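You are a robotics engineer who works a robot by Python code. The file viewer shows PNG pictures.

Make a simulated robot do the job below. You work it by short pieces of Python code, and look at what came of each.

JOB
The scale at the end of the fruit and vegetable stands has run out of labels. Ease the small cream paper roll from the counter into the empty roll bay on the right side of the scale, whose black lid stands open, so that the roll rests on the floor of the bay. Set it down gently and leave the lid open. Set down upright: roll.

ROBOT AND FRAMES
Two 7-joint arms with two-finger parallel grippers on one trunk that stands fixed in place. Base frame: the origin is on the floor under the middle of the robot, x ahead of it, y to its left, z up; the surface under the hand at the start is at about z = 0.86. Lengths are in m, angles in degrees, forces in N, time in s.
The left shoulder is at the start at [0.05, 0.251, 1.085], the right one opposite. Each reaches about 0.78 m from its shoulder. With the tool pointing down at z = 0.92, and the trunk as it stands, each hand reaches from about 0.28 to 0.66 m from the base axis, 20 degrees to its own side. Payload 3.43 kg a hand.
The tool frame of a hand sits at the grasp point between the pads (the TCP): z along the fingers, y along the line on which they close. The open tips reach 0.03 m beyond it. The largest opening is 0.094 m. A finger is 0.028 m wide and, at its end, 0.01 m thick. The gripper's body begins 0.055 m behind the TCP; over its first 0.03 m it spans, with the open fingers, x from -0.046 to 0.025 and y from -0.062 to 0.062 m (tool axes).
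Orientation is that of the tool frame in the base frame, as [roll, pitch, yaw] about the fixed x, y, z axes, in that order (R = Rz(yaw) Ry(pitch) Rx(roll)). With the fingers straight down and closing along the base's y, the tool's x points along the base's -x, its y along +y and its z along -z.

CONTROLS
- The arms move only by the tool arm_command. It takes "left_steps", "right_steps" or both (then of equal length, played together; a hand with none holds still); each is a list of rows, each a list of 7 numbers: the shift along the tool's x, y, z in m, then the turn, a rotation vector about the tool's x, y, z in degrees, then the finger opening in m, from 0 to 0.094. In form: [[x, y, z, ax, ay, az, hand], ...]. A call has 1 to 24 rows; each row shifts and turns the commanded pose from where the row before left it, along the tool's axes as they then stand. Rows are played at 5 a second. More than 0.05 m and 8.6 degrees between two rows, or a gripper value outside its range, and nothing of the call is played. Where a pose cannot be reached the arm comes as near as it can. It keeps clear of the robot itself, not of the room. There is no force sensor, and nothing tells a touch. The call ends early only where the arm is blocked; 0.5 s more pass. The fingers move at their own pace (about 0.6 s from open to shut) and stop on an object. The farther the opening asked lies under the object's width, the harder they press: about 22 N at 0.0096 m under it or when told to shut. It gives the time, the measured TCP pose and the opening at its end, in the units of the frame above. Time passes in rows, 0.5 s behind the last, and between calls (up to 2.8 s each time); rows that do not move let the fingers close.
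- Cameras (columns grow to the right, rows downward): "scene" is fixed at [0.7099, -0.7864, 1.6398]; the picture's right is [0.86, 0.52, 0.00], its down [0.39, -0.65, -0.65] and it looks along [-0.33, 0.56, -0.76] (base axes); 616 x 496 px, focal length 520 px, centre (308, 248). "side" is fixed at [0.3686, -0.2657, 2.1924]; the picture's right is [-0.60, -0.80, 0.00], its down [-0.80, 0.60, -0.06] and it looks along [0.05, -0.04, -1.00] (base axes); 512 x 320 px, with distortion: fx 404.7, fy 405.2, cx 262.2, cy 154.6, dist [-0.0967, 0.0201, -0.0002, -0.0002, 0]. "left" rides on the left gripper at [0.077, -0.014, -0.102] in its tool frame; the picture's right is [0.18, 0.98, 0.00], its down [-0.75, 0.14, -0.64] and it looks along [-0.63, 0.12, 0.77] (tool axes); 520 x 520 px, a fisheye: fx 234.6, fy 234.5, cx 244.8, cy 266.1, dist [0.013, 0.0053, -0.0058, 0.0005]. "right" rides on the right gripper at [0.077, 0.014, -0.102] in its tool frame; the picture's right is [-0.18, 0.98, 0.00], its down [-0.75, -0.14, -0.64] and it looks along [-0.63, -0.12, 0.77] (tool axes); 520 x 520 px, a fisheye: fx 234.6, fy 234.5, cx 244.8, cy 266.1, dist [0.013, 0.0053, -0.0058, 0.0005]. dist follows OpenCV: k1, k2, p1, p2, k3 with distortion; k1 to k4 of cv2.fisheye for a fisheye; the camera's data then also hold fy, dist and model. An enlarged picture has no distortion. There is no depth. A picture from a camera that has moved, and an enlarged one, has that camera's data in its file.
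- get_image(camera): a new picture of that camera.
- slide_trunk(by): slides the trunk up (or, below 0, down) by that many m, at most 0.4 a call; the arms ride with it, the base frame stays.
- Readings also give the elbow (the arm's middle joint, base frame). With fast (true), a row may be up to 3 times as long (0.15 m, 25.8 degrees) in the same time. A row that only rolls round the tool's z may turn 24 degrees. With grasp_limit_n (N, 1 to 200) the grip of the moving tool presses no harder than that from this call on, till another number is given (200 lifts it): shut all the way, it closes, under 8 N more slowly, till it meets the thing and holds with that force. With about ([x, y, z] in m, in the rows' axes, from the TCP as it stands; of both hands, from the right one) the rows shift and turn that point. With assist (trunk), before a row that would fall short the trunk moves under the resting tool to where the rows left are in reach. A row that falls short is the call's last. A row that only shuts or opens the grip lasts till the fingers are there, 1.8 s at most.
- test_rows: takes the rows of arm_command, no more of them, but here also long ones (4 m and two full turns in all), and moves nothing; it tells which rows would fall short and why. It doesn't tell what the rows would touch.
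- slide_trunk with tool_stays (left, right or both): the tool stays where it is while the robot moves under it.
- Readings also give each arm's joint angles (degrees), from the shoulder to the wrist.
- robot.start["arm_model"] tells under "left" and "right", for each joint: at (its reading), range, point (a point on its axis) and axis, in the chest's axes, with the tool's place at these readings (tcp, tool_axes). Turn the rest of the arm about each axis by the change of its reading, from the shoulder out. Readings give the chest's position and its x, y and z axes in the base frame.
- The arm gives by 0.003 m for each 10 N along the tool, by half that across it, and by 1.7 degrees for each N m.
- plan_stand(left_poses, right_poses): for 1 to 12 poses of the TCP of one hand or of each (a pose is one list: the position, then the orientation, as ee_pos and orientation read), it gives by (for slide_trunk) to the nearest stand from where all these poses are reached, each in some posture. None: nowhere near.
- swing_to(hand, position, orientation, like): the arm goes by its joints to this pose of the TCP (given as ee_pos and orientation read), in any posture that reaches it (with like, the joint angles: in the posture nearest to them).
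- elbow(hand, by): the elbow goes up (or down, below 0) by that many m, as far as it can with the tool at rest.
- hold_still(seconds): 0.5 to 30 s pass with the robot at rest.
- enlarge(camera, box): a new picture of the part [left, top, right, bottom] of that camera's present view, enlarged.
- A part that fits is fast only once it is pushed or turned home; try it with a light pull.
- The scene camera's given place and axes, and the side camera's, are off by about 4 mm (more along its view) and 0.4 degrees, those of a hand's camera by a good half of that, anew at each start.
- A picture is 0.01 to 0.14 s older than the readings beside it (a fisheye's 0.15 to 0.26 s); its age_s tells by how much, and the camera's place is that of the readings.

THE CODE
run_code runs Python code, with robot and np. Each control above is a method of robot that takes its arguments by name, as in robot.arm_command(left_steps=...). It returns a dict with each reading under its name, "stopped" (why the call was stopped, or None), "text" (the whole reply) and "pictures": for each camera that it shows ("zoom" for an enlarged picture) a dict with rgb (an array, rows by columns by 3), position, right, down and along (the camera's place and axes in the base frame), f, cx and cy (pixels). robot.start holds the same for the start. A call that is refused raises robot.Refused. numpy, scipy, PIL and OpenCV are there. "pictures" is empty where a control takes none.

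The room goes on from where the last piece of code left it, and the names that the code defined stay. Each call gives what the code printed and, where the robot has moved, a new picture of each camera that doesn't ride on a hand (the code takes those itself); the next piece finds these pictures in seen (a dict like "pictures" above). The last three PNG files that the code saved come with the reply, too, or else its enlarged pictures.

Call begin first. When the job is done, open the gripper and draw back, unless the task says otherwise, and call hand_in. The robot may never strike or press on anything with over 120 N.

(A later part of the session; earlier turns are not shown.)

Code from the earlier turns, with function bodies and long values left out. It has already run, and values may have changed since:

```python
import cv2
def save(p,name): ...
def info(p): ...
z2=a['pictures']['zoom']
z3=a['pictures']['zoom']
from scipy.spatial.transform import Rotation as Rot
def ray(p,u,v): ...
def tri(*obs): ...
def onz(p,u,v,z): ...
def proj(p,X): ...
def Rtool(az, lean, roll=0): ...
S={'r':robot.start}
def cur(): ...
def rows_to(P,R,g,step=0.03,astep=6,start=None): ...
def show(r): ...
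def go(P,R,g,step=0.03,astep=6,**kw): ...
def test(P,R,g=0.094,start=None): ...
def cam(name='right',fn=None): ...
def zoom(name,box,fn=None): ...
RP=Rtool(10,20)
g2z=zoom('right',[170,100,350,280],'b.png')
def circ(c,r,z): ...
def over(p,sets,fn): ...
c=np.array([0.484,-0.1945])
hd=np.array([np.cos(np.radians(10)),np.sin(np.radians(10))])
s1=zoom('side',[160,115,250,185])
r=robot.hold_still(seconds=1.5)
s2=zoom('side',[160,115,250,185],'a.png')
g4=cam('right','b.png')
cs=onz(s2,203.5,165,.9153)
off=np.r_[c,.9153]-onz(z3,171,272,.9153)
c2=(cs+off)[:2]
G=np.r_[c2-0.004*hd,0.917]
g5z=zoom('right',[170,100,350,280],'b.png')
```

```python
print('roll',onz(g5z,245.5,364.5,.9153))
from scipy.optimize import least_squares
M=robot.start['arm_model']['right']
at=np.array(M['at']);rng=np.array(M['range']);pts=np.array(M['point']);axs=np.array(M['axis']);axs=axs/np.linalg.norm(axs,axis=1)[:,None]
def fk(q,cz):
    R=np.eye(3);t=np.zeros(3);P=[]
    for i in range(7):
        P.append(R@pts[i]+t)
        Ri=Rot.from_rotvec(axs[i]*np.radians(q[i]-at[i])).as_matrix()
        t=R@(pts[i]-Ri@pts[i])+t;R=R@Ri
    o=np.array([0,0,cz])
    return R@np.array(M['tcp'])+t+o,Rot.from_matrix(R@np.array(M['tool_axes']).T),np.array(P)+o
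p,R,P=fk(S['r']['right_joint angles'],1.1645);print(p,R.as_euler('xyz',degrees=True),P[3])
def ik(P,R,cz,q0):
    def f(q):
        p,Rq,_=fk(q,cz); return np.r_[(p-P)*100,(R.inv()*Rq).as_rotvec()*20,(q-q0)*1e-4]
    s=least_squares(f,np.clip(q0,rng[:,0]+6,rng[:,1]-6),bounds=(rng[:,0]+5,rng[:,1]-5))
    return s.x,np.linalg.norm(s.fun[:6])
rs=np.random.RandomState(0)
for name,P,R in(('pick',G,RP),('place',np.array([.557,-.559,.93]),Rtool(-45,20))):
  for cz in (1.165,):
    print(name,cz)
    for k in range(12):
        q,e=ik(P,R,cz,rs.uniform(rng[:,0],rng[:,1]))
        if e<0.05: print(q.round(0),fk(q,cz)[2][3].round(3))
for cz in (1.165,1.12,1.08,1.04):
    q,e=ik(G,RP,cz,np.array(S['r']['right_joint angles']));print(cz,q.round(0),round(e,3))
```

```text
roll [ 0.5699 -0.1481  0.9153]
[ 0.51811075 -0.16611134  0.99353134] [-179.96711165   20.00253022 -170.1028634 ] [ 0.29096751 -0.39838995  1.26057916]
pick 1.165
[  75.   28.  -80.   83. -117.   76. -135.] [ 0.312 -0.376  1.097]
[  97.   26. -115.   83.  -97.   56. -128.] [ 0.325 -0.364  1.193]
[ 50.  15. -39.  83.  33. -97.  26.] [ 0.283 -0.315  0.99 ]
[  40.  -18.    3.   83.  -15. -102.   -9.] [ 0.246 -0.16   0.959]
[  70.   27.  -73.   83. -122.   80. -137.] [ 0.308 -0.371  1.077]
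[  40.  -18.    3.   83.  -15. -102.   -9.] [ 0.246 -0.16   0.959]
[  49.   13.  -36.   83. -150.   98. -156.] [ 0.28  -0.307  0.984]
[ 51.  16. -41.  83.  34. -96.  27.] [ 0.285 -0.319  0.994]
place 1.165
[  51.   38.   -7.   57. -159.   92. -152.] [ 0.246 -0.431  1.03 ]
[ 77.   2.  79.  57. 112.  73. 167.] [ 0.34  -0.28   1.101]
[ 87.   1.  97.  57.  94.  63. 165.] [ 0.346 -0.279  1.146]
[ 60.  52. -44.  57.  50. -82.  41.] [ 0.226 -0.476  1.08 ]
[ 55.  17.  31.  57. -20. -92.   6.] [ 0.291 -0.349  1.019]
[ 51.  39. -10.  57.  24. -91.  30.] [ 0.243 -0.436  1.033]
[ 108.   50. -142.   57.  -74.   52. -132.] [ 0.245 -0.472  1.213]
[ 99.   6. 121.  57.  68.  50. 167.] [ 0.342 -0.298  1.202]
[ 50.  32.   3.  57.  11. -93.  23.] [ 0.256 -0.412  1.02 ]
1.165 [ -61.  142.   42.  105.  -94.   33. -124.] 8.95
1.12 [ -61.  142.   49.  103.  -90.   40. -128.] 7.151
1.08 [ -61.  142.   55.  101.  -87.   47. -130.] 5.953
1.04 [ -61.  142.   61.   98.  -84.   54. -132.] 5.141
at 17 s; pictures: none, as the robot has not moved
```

```python
W=np.array([0.40,-0.34,1.13]);RW=Rtool(-10,20)
go([0.46,-0.22,1.06],RP,0.094)
go(W,RW,0.094)
q0=np.array(S['r']['right_joint angles'])
q1,e=ik(W,RW,1.165,np.array([80,40,-100,110,-100,60,-120.]));print(q1.round(0),e,fk(q1,1.165)[2][3])
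for t in np.linspace(0,1,9):
    p,R,P=fk(q0+(q1-q0)*t,1.165);print(round(t,2),p.round(3),P[3].round(3),P[5].round(3))
```

```text
{'time_s': 18.2, 'stopped': None, 'right_ee_pos': [0.4593, -0.2219, 1.058], 'right_orientation': [179.6, 19.8, -169.8], 'right_grip_width': 0.094, 'right_joint angles': [-51.1, 132.4, 56.5, 113.5, -82.9, 64.4, -129.4], 'right_elbow': [0.225, -0.4601, 1.2865], 'chest position': [-0.0011, 0.0007, 1.1639]}
{'time_s': 19.9, 'stopped': None, 'right_ee_pos': [0.4015, -0.3399, 1.131], 'right_orientation': [-179.8, 20.3, 170.2], 'right_grip_width': 0.094, 'right_joint angles': [-32.0, 111.9, 54.0, 119.4, -80.8, 86.1, -124.3], 'right_elbow': [0.1304, -0.5234, 1.2664], 'chest position': [0.0005, 0.0001, 1.1631]}
[ 110.   72.  -82.  120.  -88.   99. -123.] 1.4133906763331789e-06 [ 0.15407138 -0.52774917  1.20529939]
0.0 [ 0.401 -0.339  1.133] [ 0.127 -0.521  1.266] [ 0.336 -0.328  1.311]
0.12 [ 0.385 -0.387  1.138] [ 0.09  -0.532  1.256] [ 0.32  -0.368  1.315]
0.25 [ 0.371 -0.417  1.132] [ 0.065 -0.541  1.234] [ 0.305 -0.401  1.31 ]
0.38 [ 0.364 -0.428  1.121] [ 0.055 -0.546  1.206] [ 0.299 -0.421  1.299]
0.5 [ 0.365 -0.421  1.108] [ 0.062 -0.549  1.181] [ 0.301 -0.426  1.287]
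0.62 [ 0.374 -0.402  1.102] [ 0.082 -0.548  1.165] [ 0.311 -0.416  1.281]
0.75 [ 0.385 -0.377  1.104] [ 0.108 -0.544  1.162] [ 0.323 -0.393  1.283]
0.88 [ 0.394 -0.354  1.113] [ 0.135 -0.537  1.176] [ 0.333 -0.362  1.293]
1.0 [ 0.4  -0.34  1.13] [ 0.154 -0.528  1.205] [ 0.336 -0.329  1.309]
at 20 s; pictures: scene, side
```

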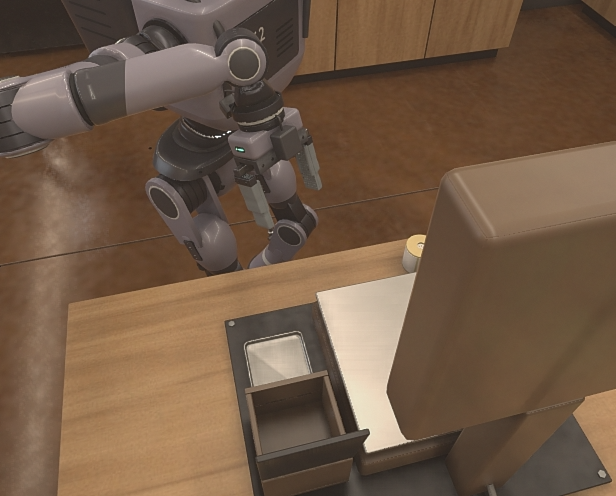

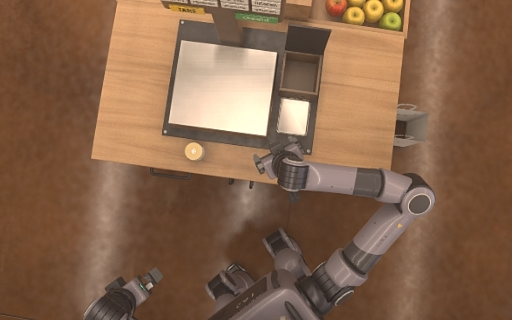

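```python
r=robot.swing_to(hand='right',position=W.tolist(),orientation=RW.as_euler('xyz',degrees=True).tolist(),like=q1.tolist());S['r']=r;show(r)
c2=np.array([0.570,-0.1478]);G=np.r_[c2-0.004*hd,0.917]
RB=Rtool(-45,20)
def path(wps,g=.094):
    st=cur();rows=[]
    for P,R in wps:
        rows+=rows_to(P,R,g,0.15,25,st);st=(np.array(P,float),R)
    return rows
rows=path([(G+[-.018,-.003,.1],RP),(G,RP),(G+[0,0,.14],RP),([.5,-.48,1.06],RB),([.557,-.559,1.05],RB),([.557,-.559,.93],RB)])
print(len(rows),robot.test_rows(right_steps=rows)['text'])
```

```text
{'time_s': 25.0, 'stopped': None, 'right_ee_pos': [0.3983, -0.3394, 1.1296], 'right_orientation': [-180.0, 19.9, 169.9], 'right_grip_width': 0.094, 'right_joint angles': [105.8, 71.5, -77.5, 119.6, -89.0, 100.8, -122.7], 'right_elbow': [0.1595, -0.5261, 1.1996], 'chest position': [-0.0005, -0.0003, 1.1657]}
9 every row is in reach
at 25 s; pictures: scene, side
```

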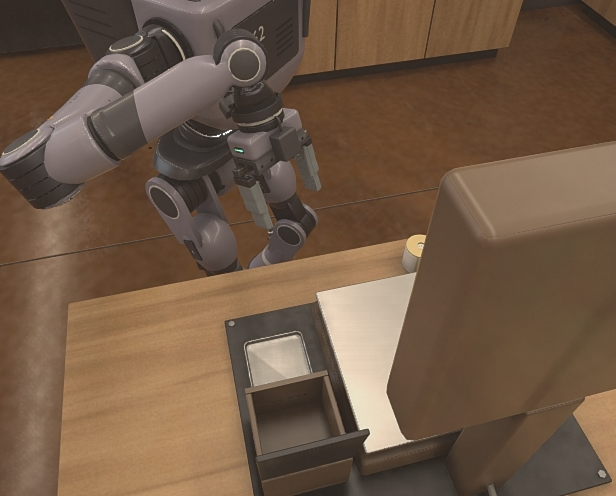

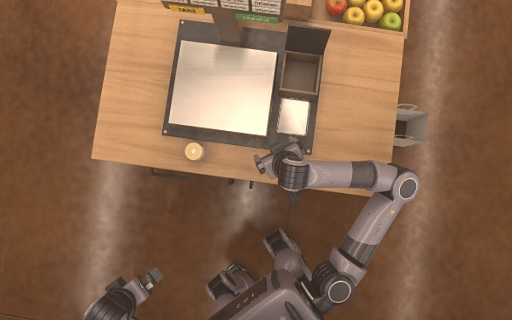

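```python
go(G+[-0.03,-0.005,0.13],RP,0.082)
go(G+[-0.018,-0.003,0.065],RP,0.082,step=0.015)
g6=cam('right','a.png')
g6z=zoom('right',[170,100,350,280],'b.png')
over(g6z,[circ(c2,.027,.9153),circ(c2,.027,.86)],'b.png')
```

```text
{'time_s': 27.3, 'stopped': None, 'right_ee_pos': [0.5378, -0.1533, 1.0485], 'right_orientation': [179.9, 20.1, -170.1], 'right_grip_width': 0.0821, 'right_joint angles': [94.1, 33.5, -84.9, 91.9, -101.3, 83.9, -131.2], 'right_elbow': [0.3085, -0.4009, 1.19], 'chest position': [-0.0011, -0.0006, 1.1675]}
{'time_s': 28.6, 'stopped': None, 'right_ee_pos': [0.5476, -0.1519, 0.9803], 'right_orientation': [179.8, 20.1, -169.7], 'right_grip_width': 0.0821, 'right_joint angles': [87.6, 32.7, -88.2, 90.0, -106.9, 76.8, -131.4], 'right_elbow': [0.3091, -0.3932, 1.1575], 'chest position': [-0.0008, -0.0006, 1.1675]}
at 29 s; pictures: scene, side, a.png, b.png
```

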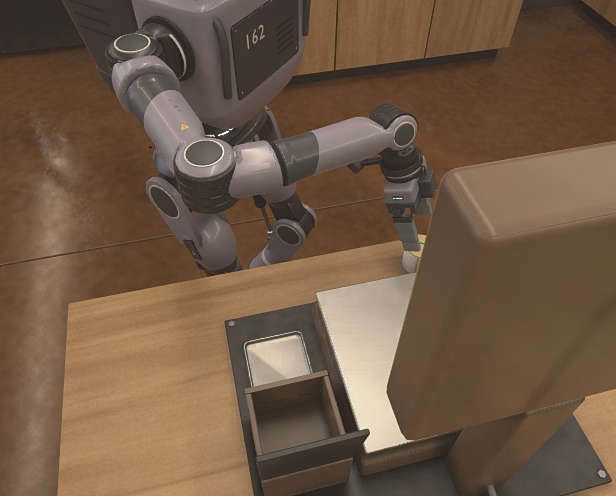

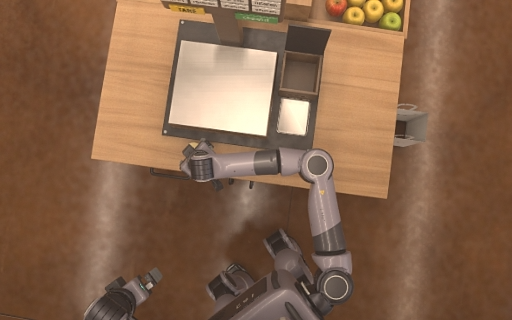

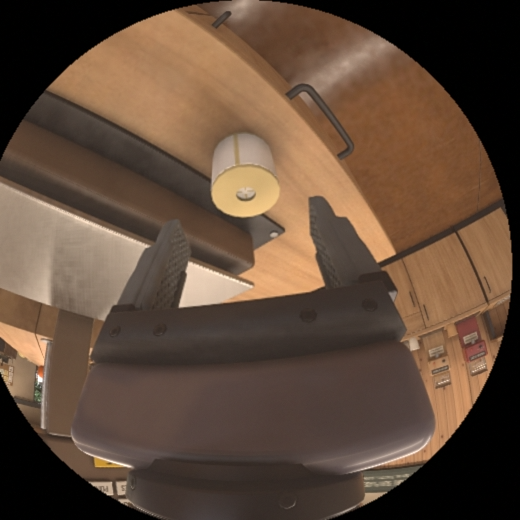

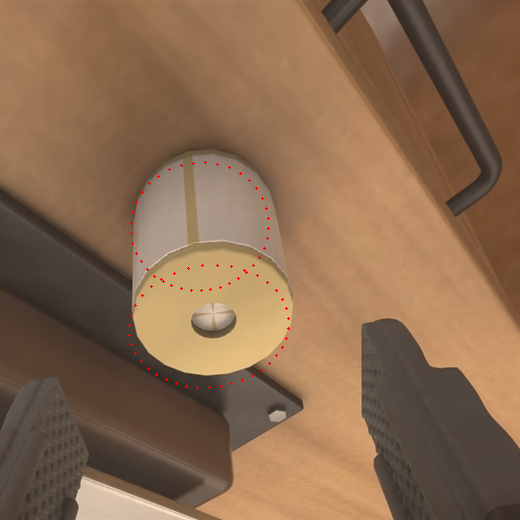

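```python
print(onz(g6z,213.5,320,.9153),tri((g6z,213.5,320),(g5z,245.5,364.5)),tri((g6z,213.5,320),(g5z,245.5,364.5),(s2,203.5,165)))
c2=np.array([0.5665,-0.1468]);G=np.r_[c2-0.004*hd,0.917]
go(G+[-0.005,-0.001,0.035],RP,0.082,step=0.01)
g7=cam('right','a.png')
```

```text
[ 0.5638 -0.1465  0.9153] (array([ 0.5468, -0.1497,  0.9356]), [0.0019, 0.0019]) (array([ 0.5734, -0.1463,  0.9088]), [0.0027, 0.0026, 0.0007])
{'time_s': 29.8, 'stopped': None, 'right_ee_pos': [0.5571, -0.1497, 0.9531], 'right_orientation': [-179.6, 20.1, -170.0], 'right_grip_width': 0.0821, 'right_joint angles': [85.1, 30.8, -89.7, 86.7, -109.4, 74.0, -131.5], 'right_elbow': [0.3129, -0.3847, 1.1464], 'chest position': [-0.001, -0.0006, 1.1675]}
at 30 s; pictures: scene, side, a.png
```

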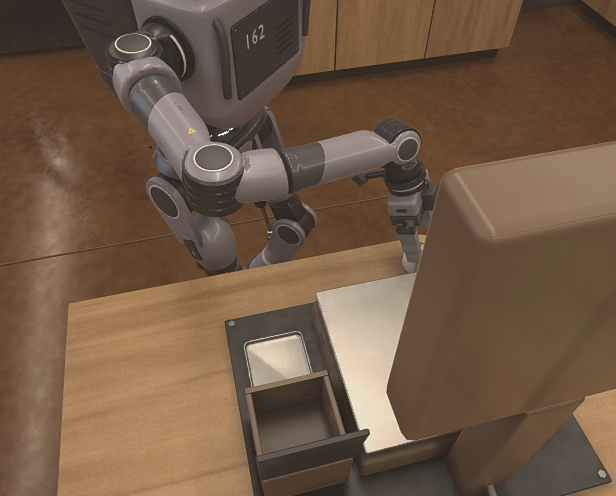

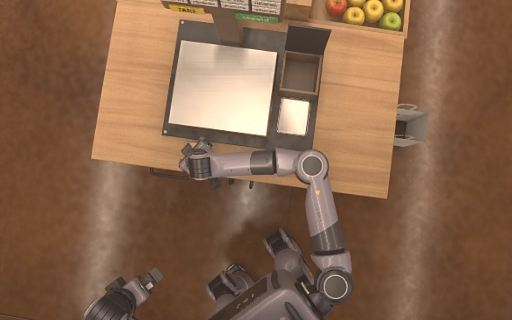

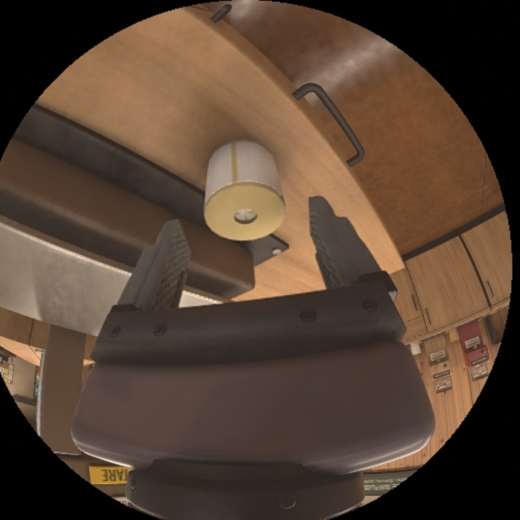

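```python
print(onz(g7,245.5,216,.9153))
go(G,RP,0.082,step=0.008)
r=robot.hold_still(seconds=0.5);S['r']=r;show(r)
g8=cam('right','a.png')
g8z=zoom('right',[150,130,350,330],'b.png')
```

```text
[ 0.5663 -0.1479  0.9153]
{'time_s': 31.2, 'stopped': None, 'right_ee_pos': [0.5633, -0.1472, 0.9166], 'right_orientation': [-179.9, 19.6, -170.1], 'right_grip_width': 0.0821, 'right_joint angles': [81.6, 29.0, -91.1, 82.9, -111.2, 70.4, -132.2], 'right_elbow': [0.3173, -0.3766, 1.1282], 'chest position': [-0.001, -0.0006, 1.1675]}
{'time_s': 31.7, 'stopped': None, 'right_ee_pos': [0.5632, -0.1469, 0.9167], 'right_orientation': [-179.9, 19.6, -170.1], 'right_grip_width': 0.0821, 'right_joint angles': [81.6, 29.0, -91.1, 83.0, -111.2, 70.4, -132.2], 'right_elbow': [0.3173, -0.3766, 1.1282], 'chest position': [-0.001, -0.0006, 1.1675]}
at 32 s; pictures: scene, side, a.png, b.png
```

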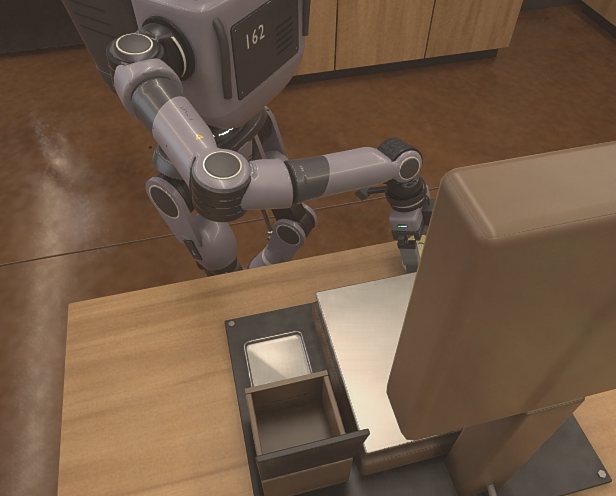

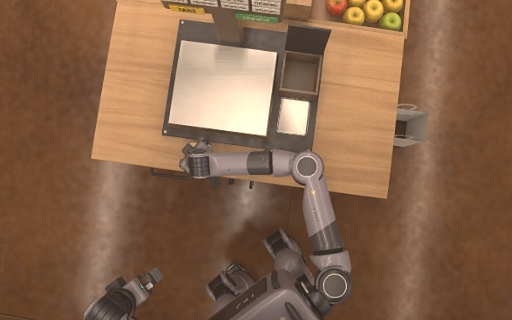

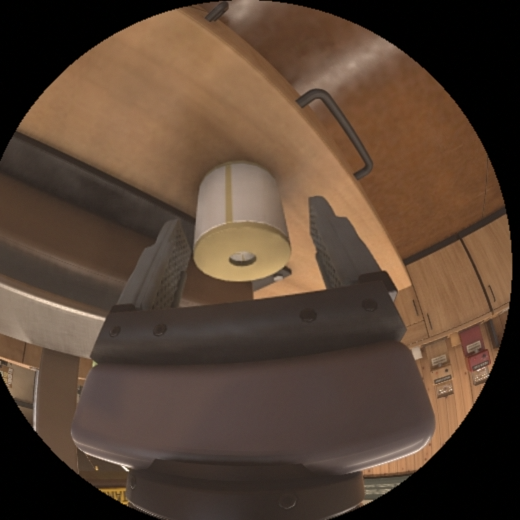

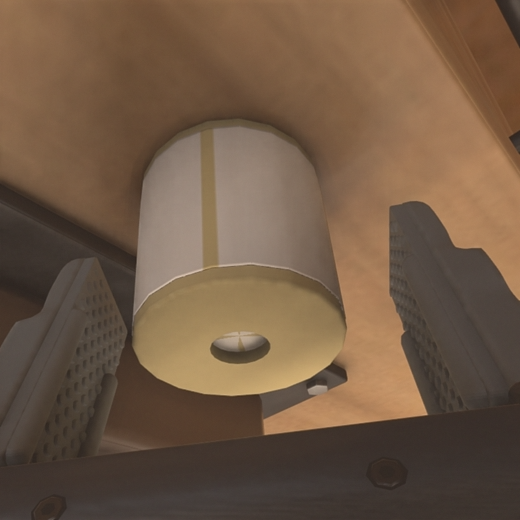

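```python
p,R=cur()
X=onz(g8z,240,347,.9153);d=R.inv().apply(X-p);print(X,d)
print(tri((g8z,240,347),(g6z,213.5,320)))
dy=float(np.clip(d[1],-.005,.005))
r=robot.arm_command(right_steps=[[0,dy,0,0,0,0,0.082],[0,0,0,0,0,0,0.066]]);S['r']=r
r=robot.arm_command(right_steps=[[0,0,0,0,0,0,0.0]]*3,grasp_limit_n=14);S['r']=r;show(r)
PG,RG=cur()
g9z=zoom('right',[150,130,350,330],'b.png')
```

```text
[ 0.5706 -0.1467  0.9153] [-0.00643018 -0.00106866  0.00377766]
(array([ 0.5547, -0.1472,  0.9254]), [0.0001, 0.0001])
{'time_s': 33.5, 'stopped': None, 'right_ee_pos': [0.5639, -0.1464, 0.9176], 'right_orientation': [-179.8, 19.7, -170.1], 'right_grip_width': 0.0542, 'right_joint angles': [81.7, 29.1, -91.1, 82.9, -111.2, 70.4, -132.4], 'right_elbow': [0.3173, -0.3766, 1.1282], 'chest position': [-0.001, -0.0006, 1.1675]}
at 34 s; pictures: scene, side, b.png
```

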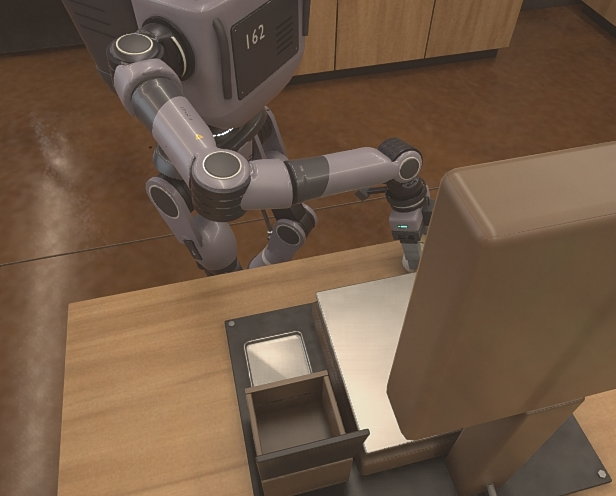

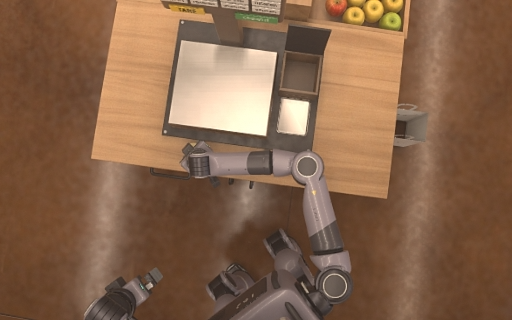

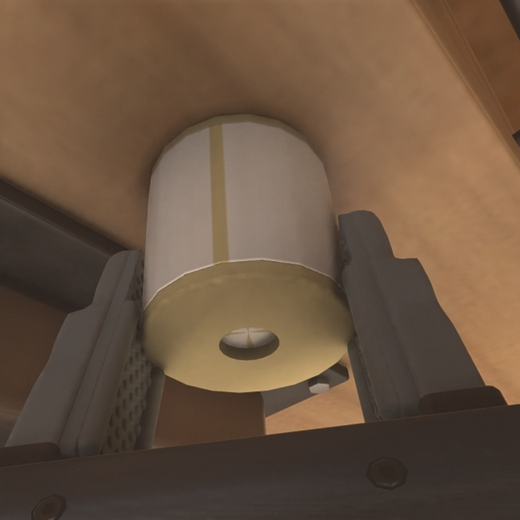

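```python
go(PG+[0,0,0.02],RG,0.0,step=0.007)
go(PG+[-0.02,0,0.15],RG,0.0,step=0.02)
g10z=zoom('right',[150,130,350,330],'b.png')
q=zoom('scene',[340,110,460,230],'a.png')
```

```text
{'time_s': 34.6, 'stopped': None, 'right_ee_pos': [0.563, -0.1469, 0.9367], 'right_orientation': [-179.8, 19.7, -170.1], 'right_grip_width': 0.0542, 'right_joint angles': [83.5, 29.6, -90.2, 84.0, -109.8, 72.4, -132.6], 'right_elbow': [0.3163, -0.38, 1.1399], 'chest position': [-0.0009, -0.0006, 1.1675]}
{'time_s': 36.4, 'stopped': None, 'right_ee_pos': [0.5429, -0.1468, 1.0677], 'right_orientation': [-179.9, 19.7, -170.2], 'right_grip_width': 0.0542, 'right_joint angles': [95.8, 31.1, -83.6, 88.5, -99.8, 86.4, -132.5], 'right_elbow': [0.3125, -0.3901, 1.1947], 'chest position': [-0.0009, -0.0006, 1.1674]}
at 36 s; pictures: scene, side, b.png, a.png
```

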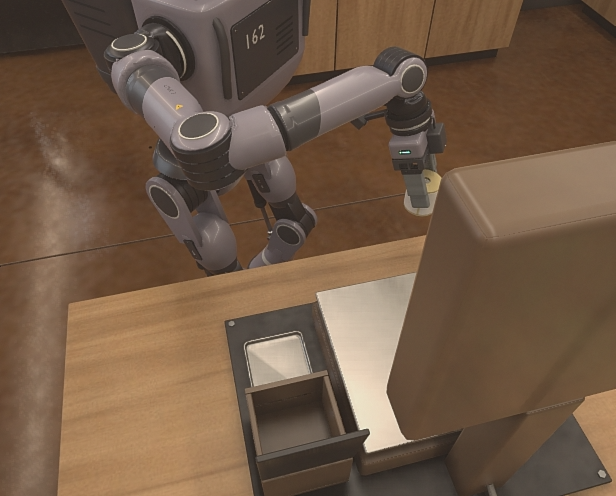

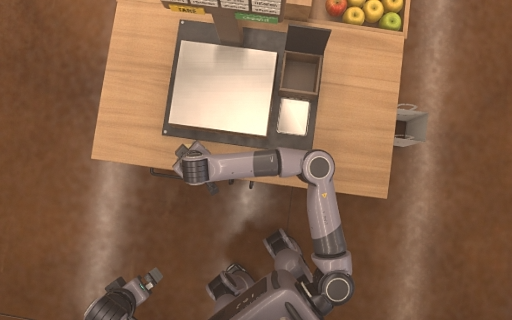

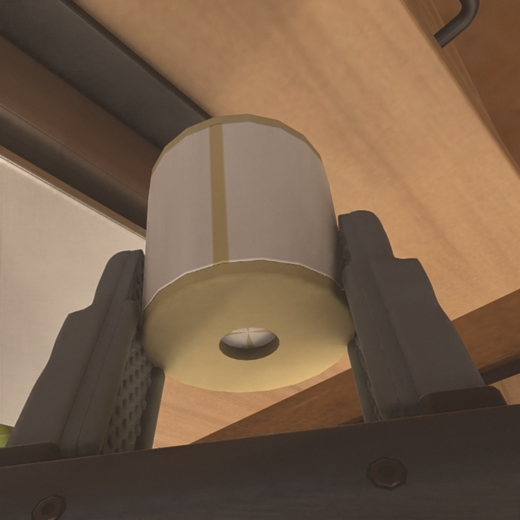

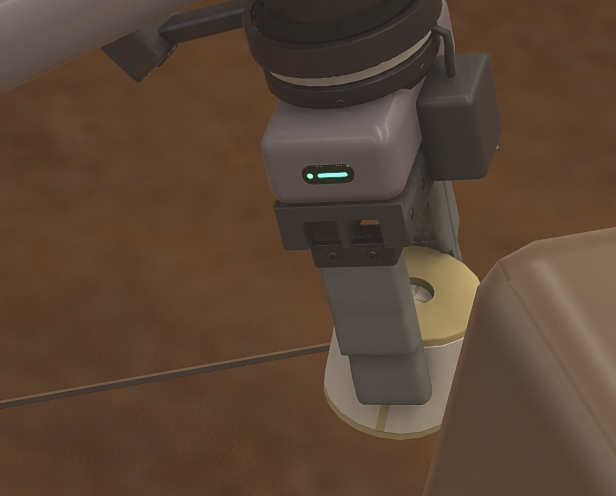

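```python
RB=Rot.from_euler('z',-55,degrees=True)*RG
go([0.49,-0.40,1.065],Rot.from_euler('z',-40,degrees=True)*RG,0.0,step=0.025,astep=5)
go([0.525,-0.527,1.06],RB,0.0,step=0.02,astep=4)
k1=cam('right','a.png')
k1s=zoom('scene',[210,290,400,480],'b.png')
k1t=zoom('side',[260,30,350,120],'c.png')
```

```text
{'time_s': 39.1, 'stopped': None, 'right_ee_pos': [0.4914, -0.4004, 1.0635], 'right_orientation': [179.9, 19.5, 149.8], 'right_grip_width': 0.0542, 'right_joint angles': [97.0, 65.1, -84.3, 99.0, -102.7, 92.7, -117.4], 'right_elbow': [0.1904, -0.5135, 1.185], 'chest position': [-0.0007, -0.0011, 1.1651]}
{'time_s': 41.0, 'stopped': None, 'right_ee_pos': [0.5261, -0.528, 1.0605], 'right_orientation': [-179.7, 19.9, 135.2], 'right_grip_width': 0.0542, 'right_joint angles': [97.0, 63.9, -86.1, 73.5, -106.2, 89.1, -126.8], 'right_elbow': [0.1993, -0.512, 1.1873], 'chest position': [0.0012, 0.0008, 1.1664]}
at 41 s; pictures: scene, side, a.png, b.png, c.png
```

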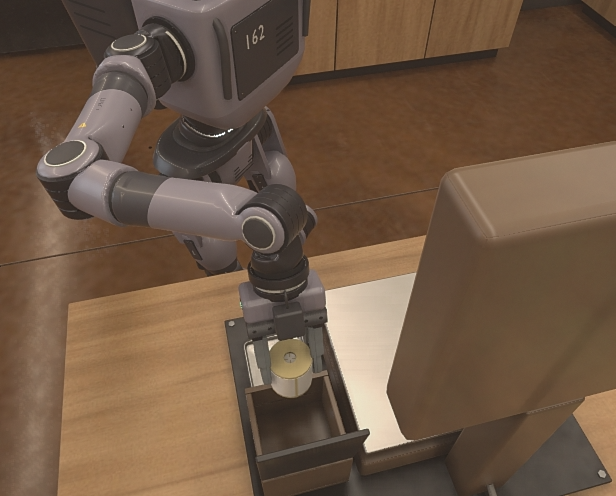

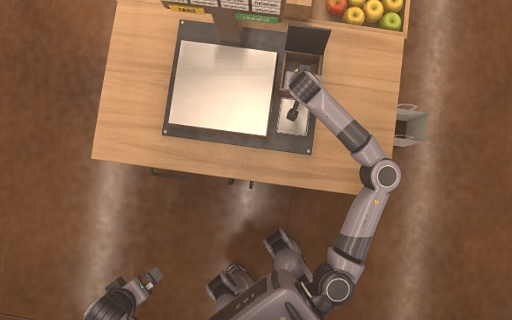

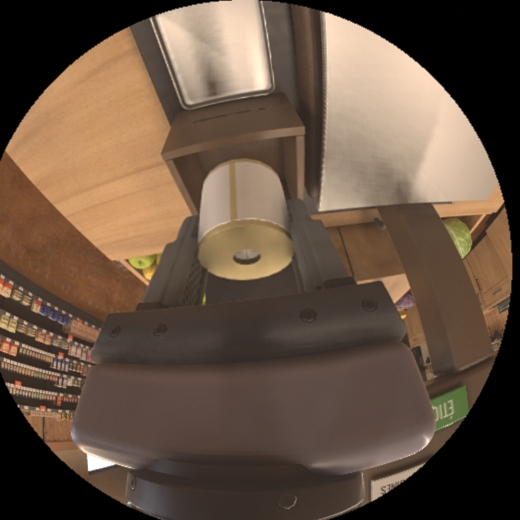

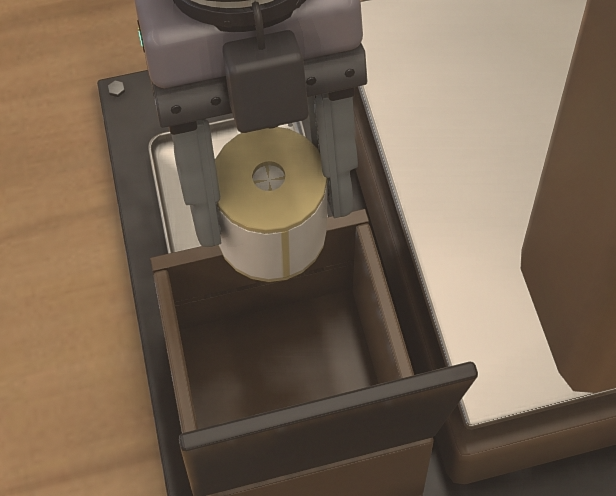

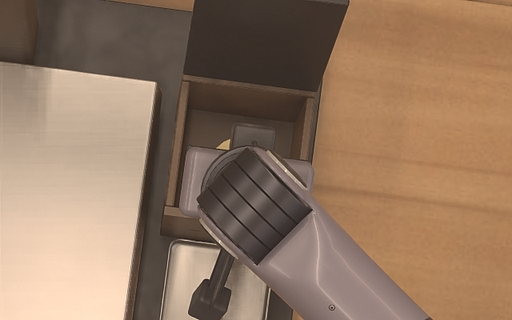

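```python
p,R=cur()
print('roll top by scene',onz(k1s,268.5,176,p[2]-0.002),'tcp',p)
print('front corners by hand',onz(k1,173,160,.962),onz(k1,296,136,.962))
B=np.array([0.5555,-0.558])
go(np.r_[B,1.05],RB,0.0,step=0.012)
go(np.r_[B,1.005],RB,0.0,step=0.01)
k2=cam('right','a.png')
k2s=zoom('scene',[230,330,380,480],'b.png')
```

```text
roll top by scene [ 0.5274 -0.5272  1.0585] tcp [ 0.5261 -0.528   1.0605]
front corners by hand [ 0.4812 -0.5591  0.962 ] [ 0.5534 -0.486   0.962 ]
{'time_s': 42.2, 'stopped': None, 'right_ee_pos': [0.5545, -0.5581, 1.0511], 'right_orientation': [-179.8, 19.6, 134.7], 'right_grip_width': 0.0541, 'right_joint angles': [95.7, 57.7, -86.1, 57.7, -106.2, 85.1, -135.1], 'right_elbow': [0.226, -0.4924, 1.1864], 'chest position': [0.0012, 0.0008, 1.1664]}
{'time_s': 43.6, 'stopped': None, 'right_ee_pos': [0.5564, -0.5573, 1.0053], 'right_orientation': [-179.8, 19.8, 134.6], 'right_grip_width': 0.0541, 'right_joint angles': [90.3, 58.2, -86.8, 58.7, -106.1, 79.5, -133.2], 'right_elbow': [0.2231, -0.4931, 1.1673], 'chest position': [0.0013, 0.0007, 1.1664]}
at 44 s; pictures: scene, side, a.png, b.png
```

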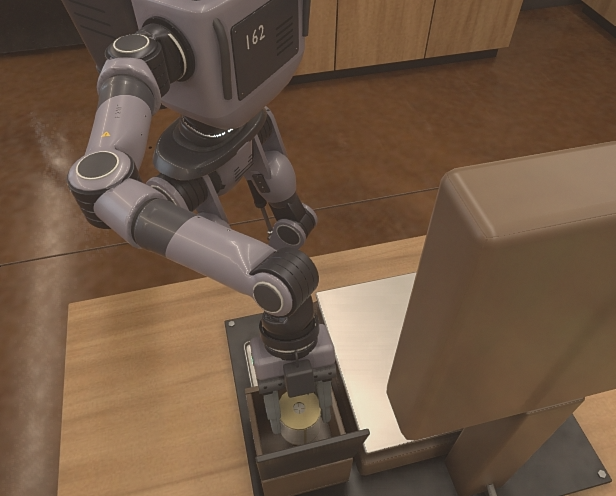

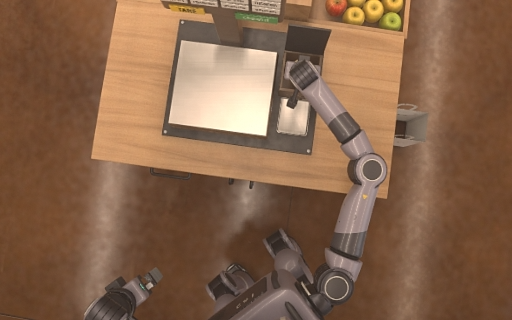

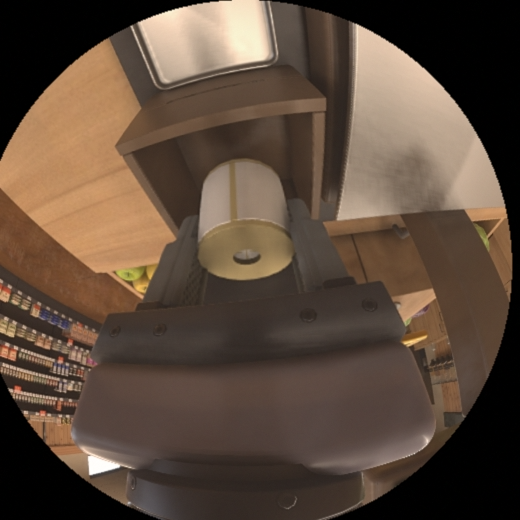

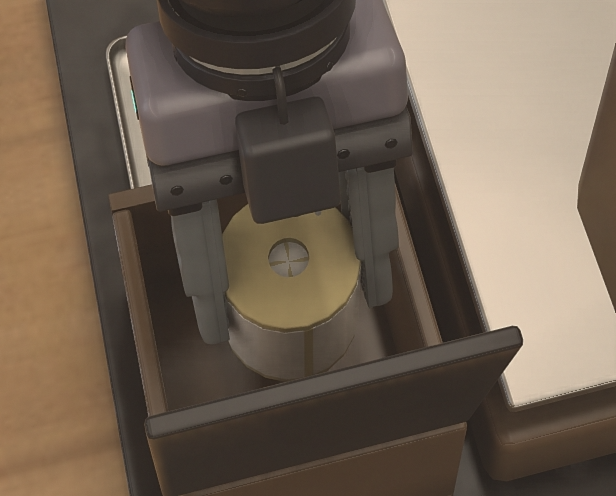

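```python
p,R=cur()
L=np.array([1,1,0])/2**.5;F=np.array([1,-1,0])/2**.5
a,b=onz(k2,131,152,.962),onz(k2,313,112,.962)
print('hand: lateral',(a-p)@L,(b-p)@L,'front',(a-p)@F,(b-p)@F)
X=onz(k2s,288,257,p[2]-.002)
a,b=onz(k2s,131,209,.962),onz(k2s,436,343,.962)
print('scene: lateral',(a-X)@L,(b-X)@L,'front',(a-X)@F)
go(np.r_[B,0.96],RB,0.0,step=0.007)
k3=cam('right','a.png')
k3s=zoom('scene',[230,330,380,480],'b.png')
```

```text
hand: lateral -0.049497474683058366 0.04758828637385462 front -0.05557859300126263 -0.05536646096690673
scene: lateral -0.05536646096690666 0.05239661248592313 front -0.05366940469205897
{'time_s': 45.2, 'stopped': None, 'right_ee_pos': [0.5558, -0.5577, 0.9595], 'right_orientation': [-179.9, 19.8, 135.2], 'right_grip_width': 0.0541, 'right_joint angles': [85.0, 58.2, -87.4, 58.7, -106.0, 73.7, -132.3], 'right_elbow': [0.2229, -0.4941, 1.154], 'chest position': [0.0013, 0.0007, 1.1664]}
at 45 s; pictures: scene, side, a.png, b.png
```

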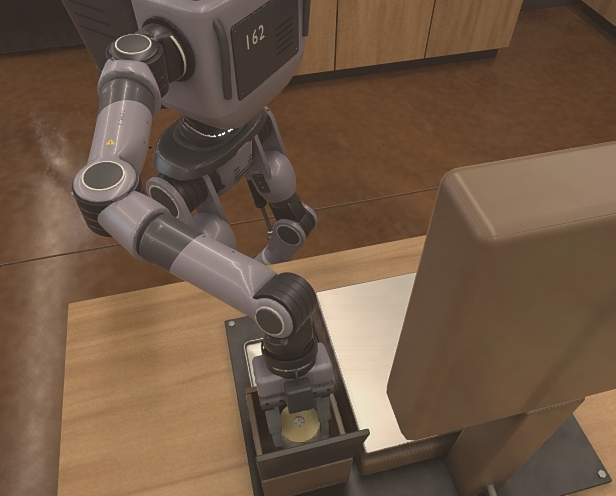

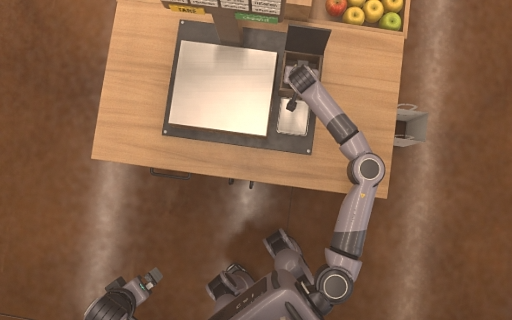

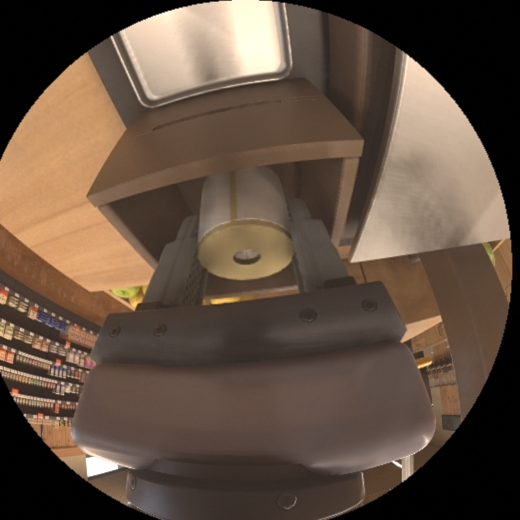

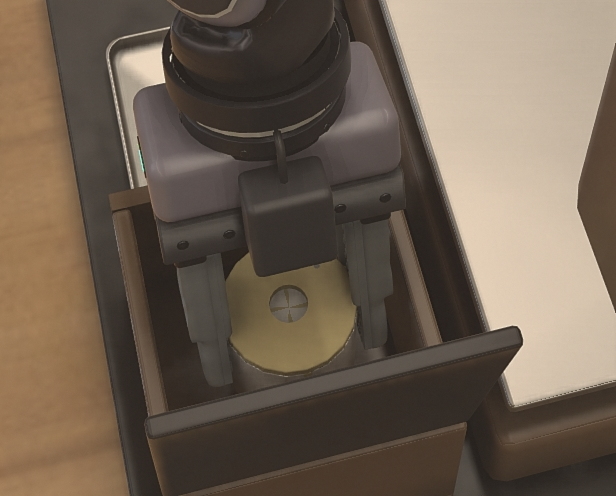

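```python
def gray(p): return cv2.cvtColor(p['rgb'],cv2.COLOR_RGB2GRAY).astype(np.float32)
def track(ref,box,p):
    l,t,r_,b=box;T=gray(ref)[t:b,l:r_];m=cv2.matchTemplate(gray(p),T,cv2.TM_CCOEFF_NORMED)
    _,mx,_,(x,y)=cv2.minMaxLoc(m)
    sub=lambda a,b,c:0.5*(a-c)/(a-2*b+c)
    return round(float(x-l+sub(*m[y,x-1:x+2])),2),round(float(y-t+sub(*m[y-1:y+2,x])),2),round(mx,2)
HB=[205,215,285,295];SB=[270,395,330,455]
go(np.r_[B,0.942],RB,0.0,step=0.004)
hr=zoom('right',HB,'a.png');sr=zoom('scene',SB,'b.png')
def down(d):
    v=RB.inv().apply([0,0,-d/2]).tolist()
    r=robot.arm_command(right_steps=[v+[0,0,0,0.0]]*2);S['r']=r;return r
```

```text
{'time_s': 46.6, 'stopped': None, 'right_ee_pos': [0.5551, -0.559, 0.9426], 'right_orientation': [-179.8, 19.8, 135.1], 'right_grip_width': 0.0541, 'right_joint angles': [83.0, 58.1, -87.6, 58.2, -106.0, 71.5, -132.0], 'right_elbow': [0.2238, -0.4942, 1.1479], 'chest position': [0.0013, 0.0007, 1.1664]}
at 47 s; pictures: scene, side, a.png, b.png
```

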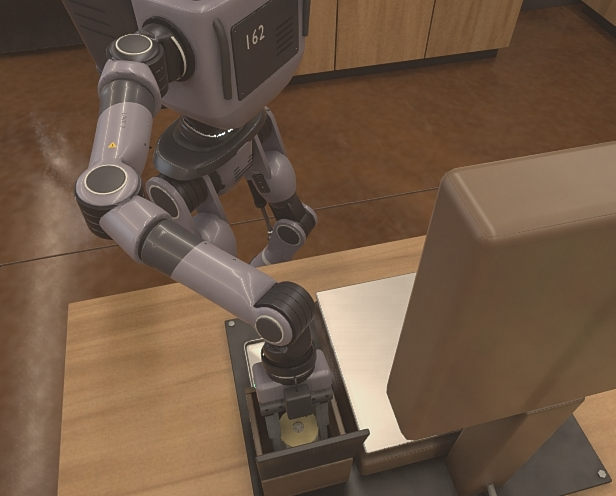

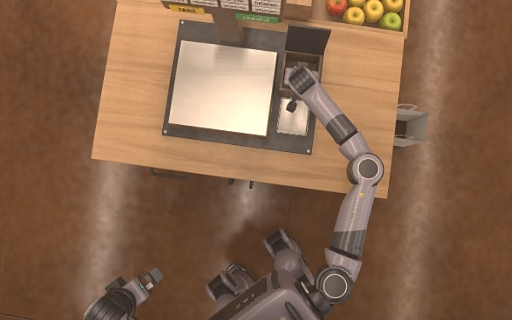

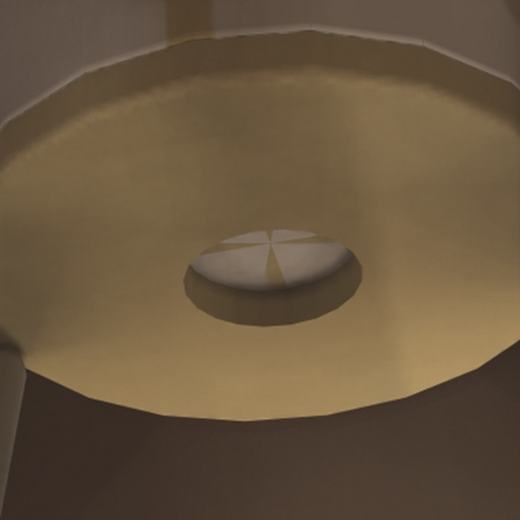

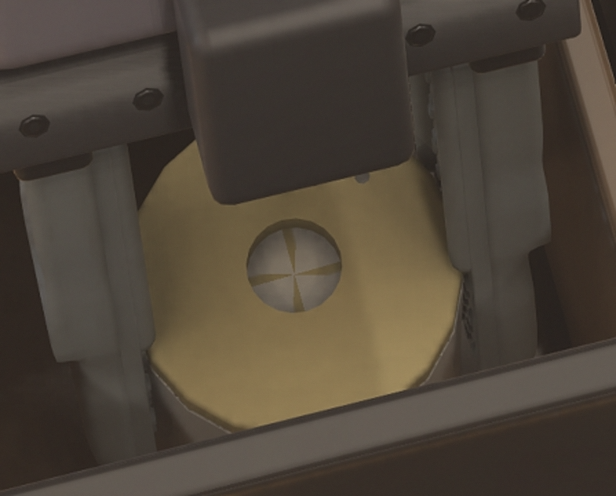

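```python
tot=0
for i in range(6):
    r=down(0.002);tot+=2
    h=zoom('right',HB);s=zoom('scene',SB)
    th=track(hr,(170,215,375,340),h);ts=track(sr,(235,212,352,322),s)
    print(tot,r['right_ee_pos'],r['right_orientation'],r['right_grip_width'],th,ts,r['stopped'])
    if abs(th[1])>2.5 or r['stopped']: break
save(h,'a.png');save(s,'b.png')
```

```text
2 [0.5545, -0.5576, 0.9403] [-179.8, 19.7, 135.1] 0.0541 (0.01, 0.02, 1.0) (1.39, -1.05, 0.99) None
4 [0.5538, -0.5573, 0.9373] [-179.8, 19.7, 135.1] 0.0541 (-0.0, 0.01, 1.0) (-0.81, 5.67, 0.98) None
6 [0.5537, -0.5592, 0.9351] [-179.8, 19.6, 135.1] 0.0541 (0.01, -0.02, 1.0) (-2.96, 10.24, 0.98) None
8 [0.5548, -0.559, 0.9341] [-179.8, 19.6, 135.1] 0.0541 (-0.02, -0.06, 0.99) (-2.69, 16.33, 0.98) None
10 [0.5543, -0.5589, 0.9334] [-179.8, 19.6, 135.1] 0.0541 (0.0, -0.01, 1.0) (-2.59, 18.88, 0.97) None
12 [0.5542, -0.5588, 0.9334] [-179.8, 19.8, 135.2] 0.0541 (0.04, -0.06, 1.0) (-2.57, 18.45, 0.97) None
at 51 s; pictures: scene, side, a.png, b.png
```

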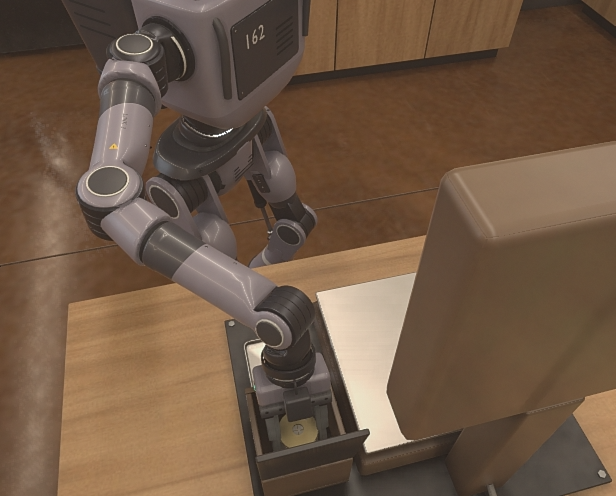

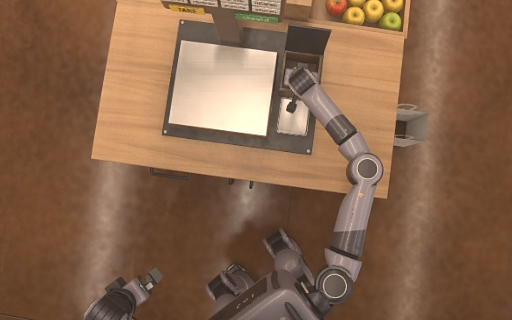

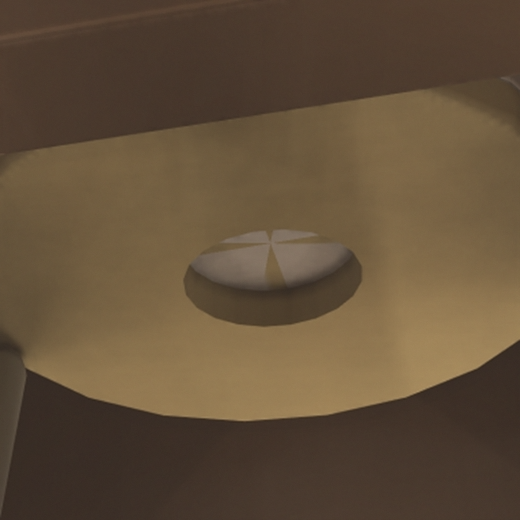

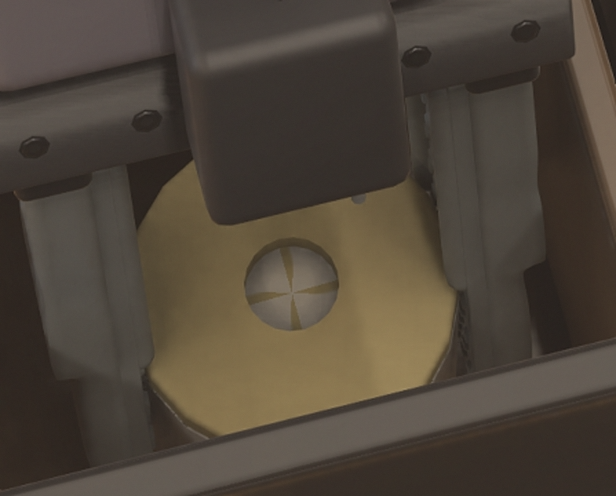

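```python
r=down(0.0015)
h=zoom('right',HB);s=zoom('scene',SB)
print(r['right_ee_pos'],r['right_orientation'],r['right_grip_width'],track(hr,(170,215,375,340),h),track(sr,(235,212,352,322),s),r['stopped'])
k4=cam('right','a.png')
```

```text
[0.5542, -0.5588, 0.9334] [-179.8, 19.8, 135.2] 0.0541 (-0.0, -0.03, 1.0) (-2.52, 18.39, 0.97) None
at 51 s; pictures: scene, side, a.png
```

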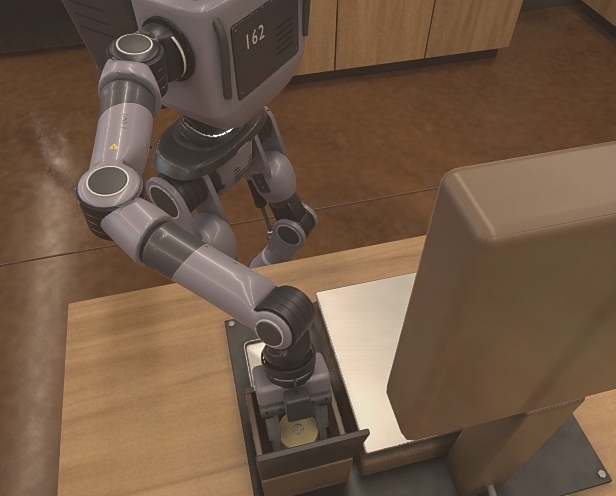

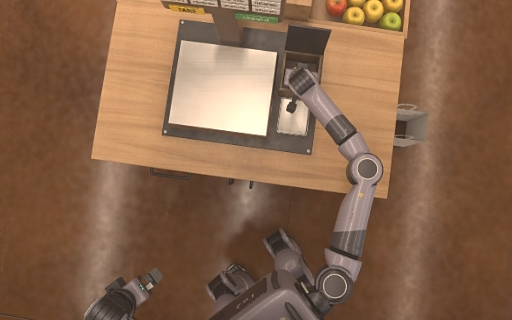

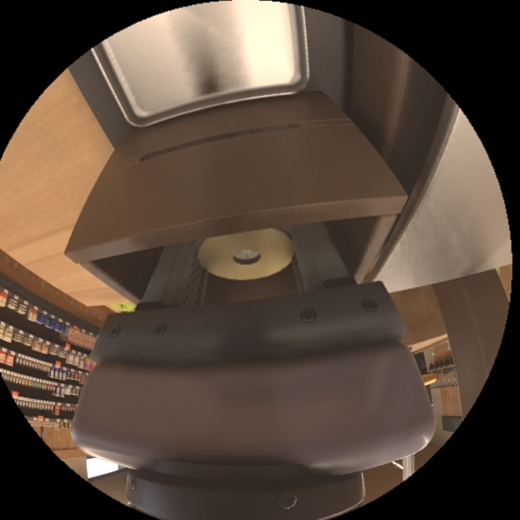

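```python
r=down(-0.003)
r=robot.arm_command(right_steps=[[0,0,0,0,0,0,0.059],[0,0,0,0,0,0,0.063],[0,0,0,0,0,0,0.063]]);S['r']=r;show(r)
h=zoom('right',HB);s=zoom('scene',SB,'b.png')
print(track(hr,(170,215,375,340),h),track(sr,(235,212,352,322),s))
k5=cam('right','a.png')
```

```text
{'time_s': 53.0, 'stopped': None, 'right_ee_pos': [0.5543, -0.559, 0.9326], 'right_orientation': [-179.7, 19.6, 135.0], 'right_grip_width': 0.0631, 'right_joint angles': [81.8, 57.9, -87.8, 57.9, -106.1, 70.3, -131.5], 'right_elbow': [0.2232, -0.4911, 1.1434], 'chest position': [0.0012, 0.0008, 1.1664]}
(0.09, 13.14, 0.99) (-3.0, 18.41, 0.97)
at 53 s; pictures: scene, side, b.png, a.png
```

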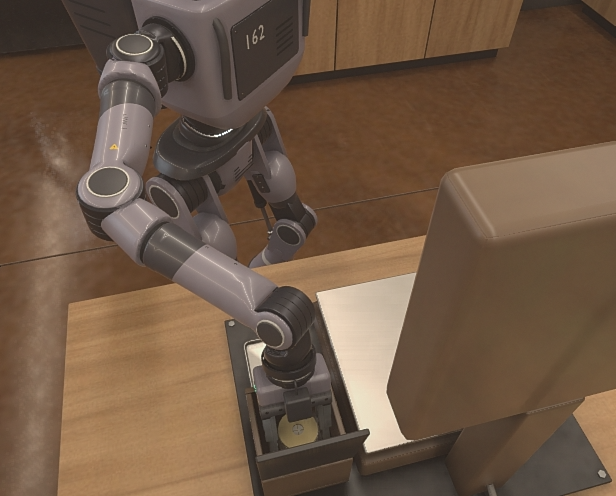

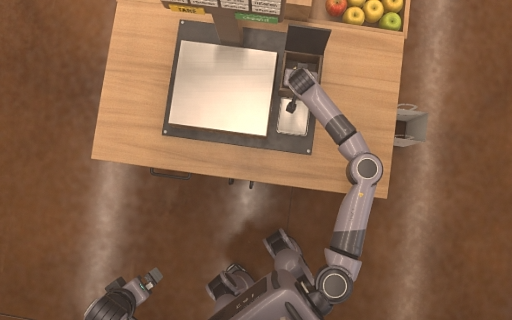

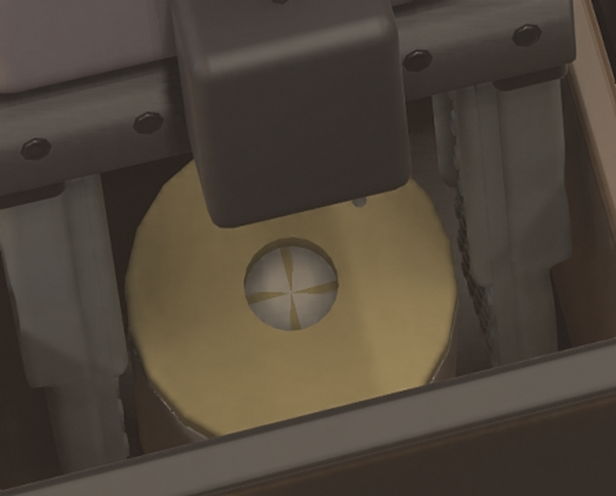

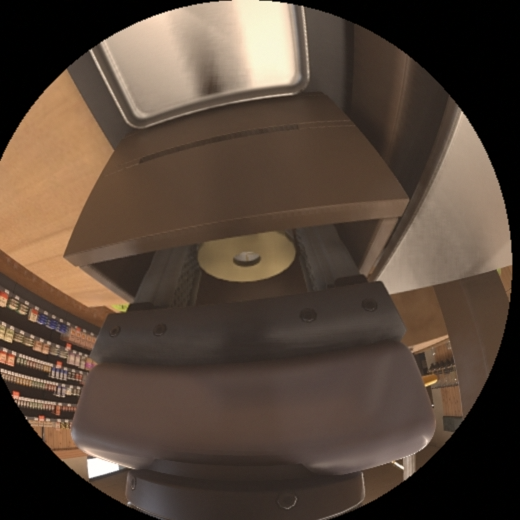

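```python
p,R=cur()
go([p[0],p[1],0.975],RB,0.063,step=0.007)
go([p[0]-.003,p[1]+.003,1.04],RB,0.063,step=0.015)
go([0.42,-0.42,1.12],RB,0.094,step=0.025)
r=robot.hold_still(seconds=2);S['r']=r
f1=zoom('scene',[210,300,400,496],'a.png')
f2=zoom('side',[260,15,350,115],'b.png')
f3=cam('right','c.png')
print(track(sr,(235,212,352,322),zoom('scene',SB)))
```

```text
{'time_s': 54.7, 'stopped': None, 'right_ee_pos': [0.5557, -0.5579, 0.9738], 'right_orientation': [-179.7, 19.7, 134.9], 'right_grip_width': 0.0631, 'right_joint angles': [86.4, 58.6, -86.6, 59.3, -106.4, 75.9, -132.4], 'right_elbow': [0.2206, -0.4945, 1.156], 'chest position': [0.0011, 0.0009, 1.1664]}
{'time_s': 56.1, 'stopped': None, 'right_ee_pos': [0.5509, -0.5568, 1.0413], 'right_orientation': [-179.7, 19.7, 134.9], 'right_grip_width': 0.0631, 'right_joint angles': [93.7, 58.9, -84.7, 60.0, -106.9, 84.6, -134.2], 'right_elbow': [0.2209, -0.494, 1.18], 'chest position': [0.0011, 0.0008, 1.1664]}
{'time_s': 58.4, 'stopped': None, 'right_ee_pos': [0.4185, -0.4183, 1.1188], 'right_orientation': [-179.7, 19.7, 134.9], 'right_grip_width': 0.0943, 'right_joint angles': [107.3, 72.3, -83.7, 109.3, -97.6, 106.8, -101.9], 'right_elbow': [0.1548, -0.5287, 1.1982], 'chest position': [0.0, -0.0007, 1.1616]}
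(-3.08, 18.63, 0.89)
at 60 s; pictures: scene, side, a.png, b.png, c.png
```

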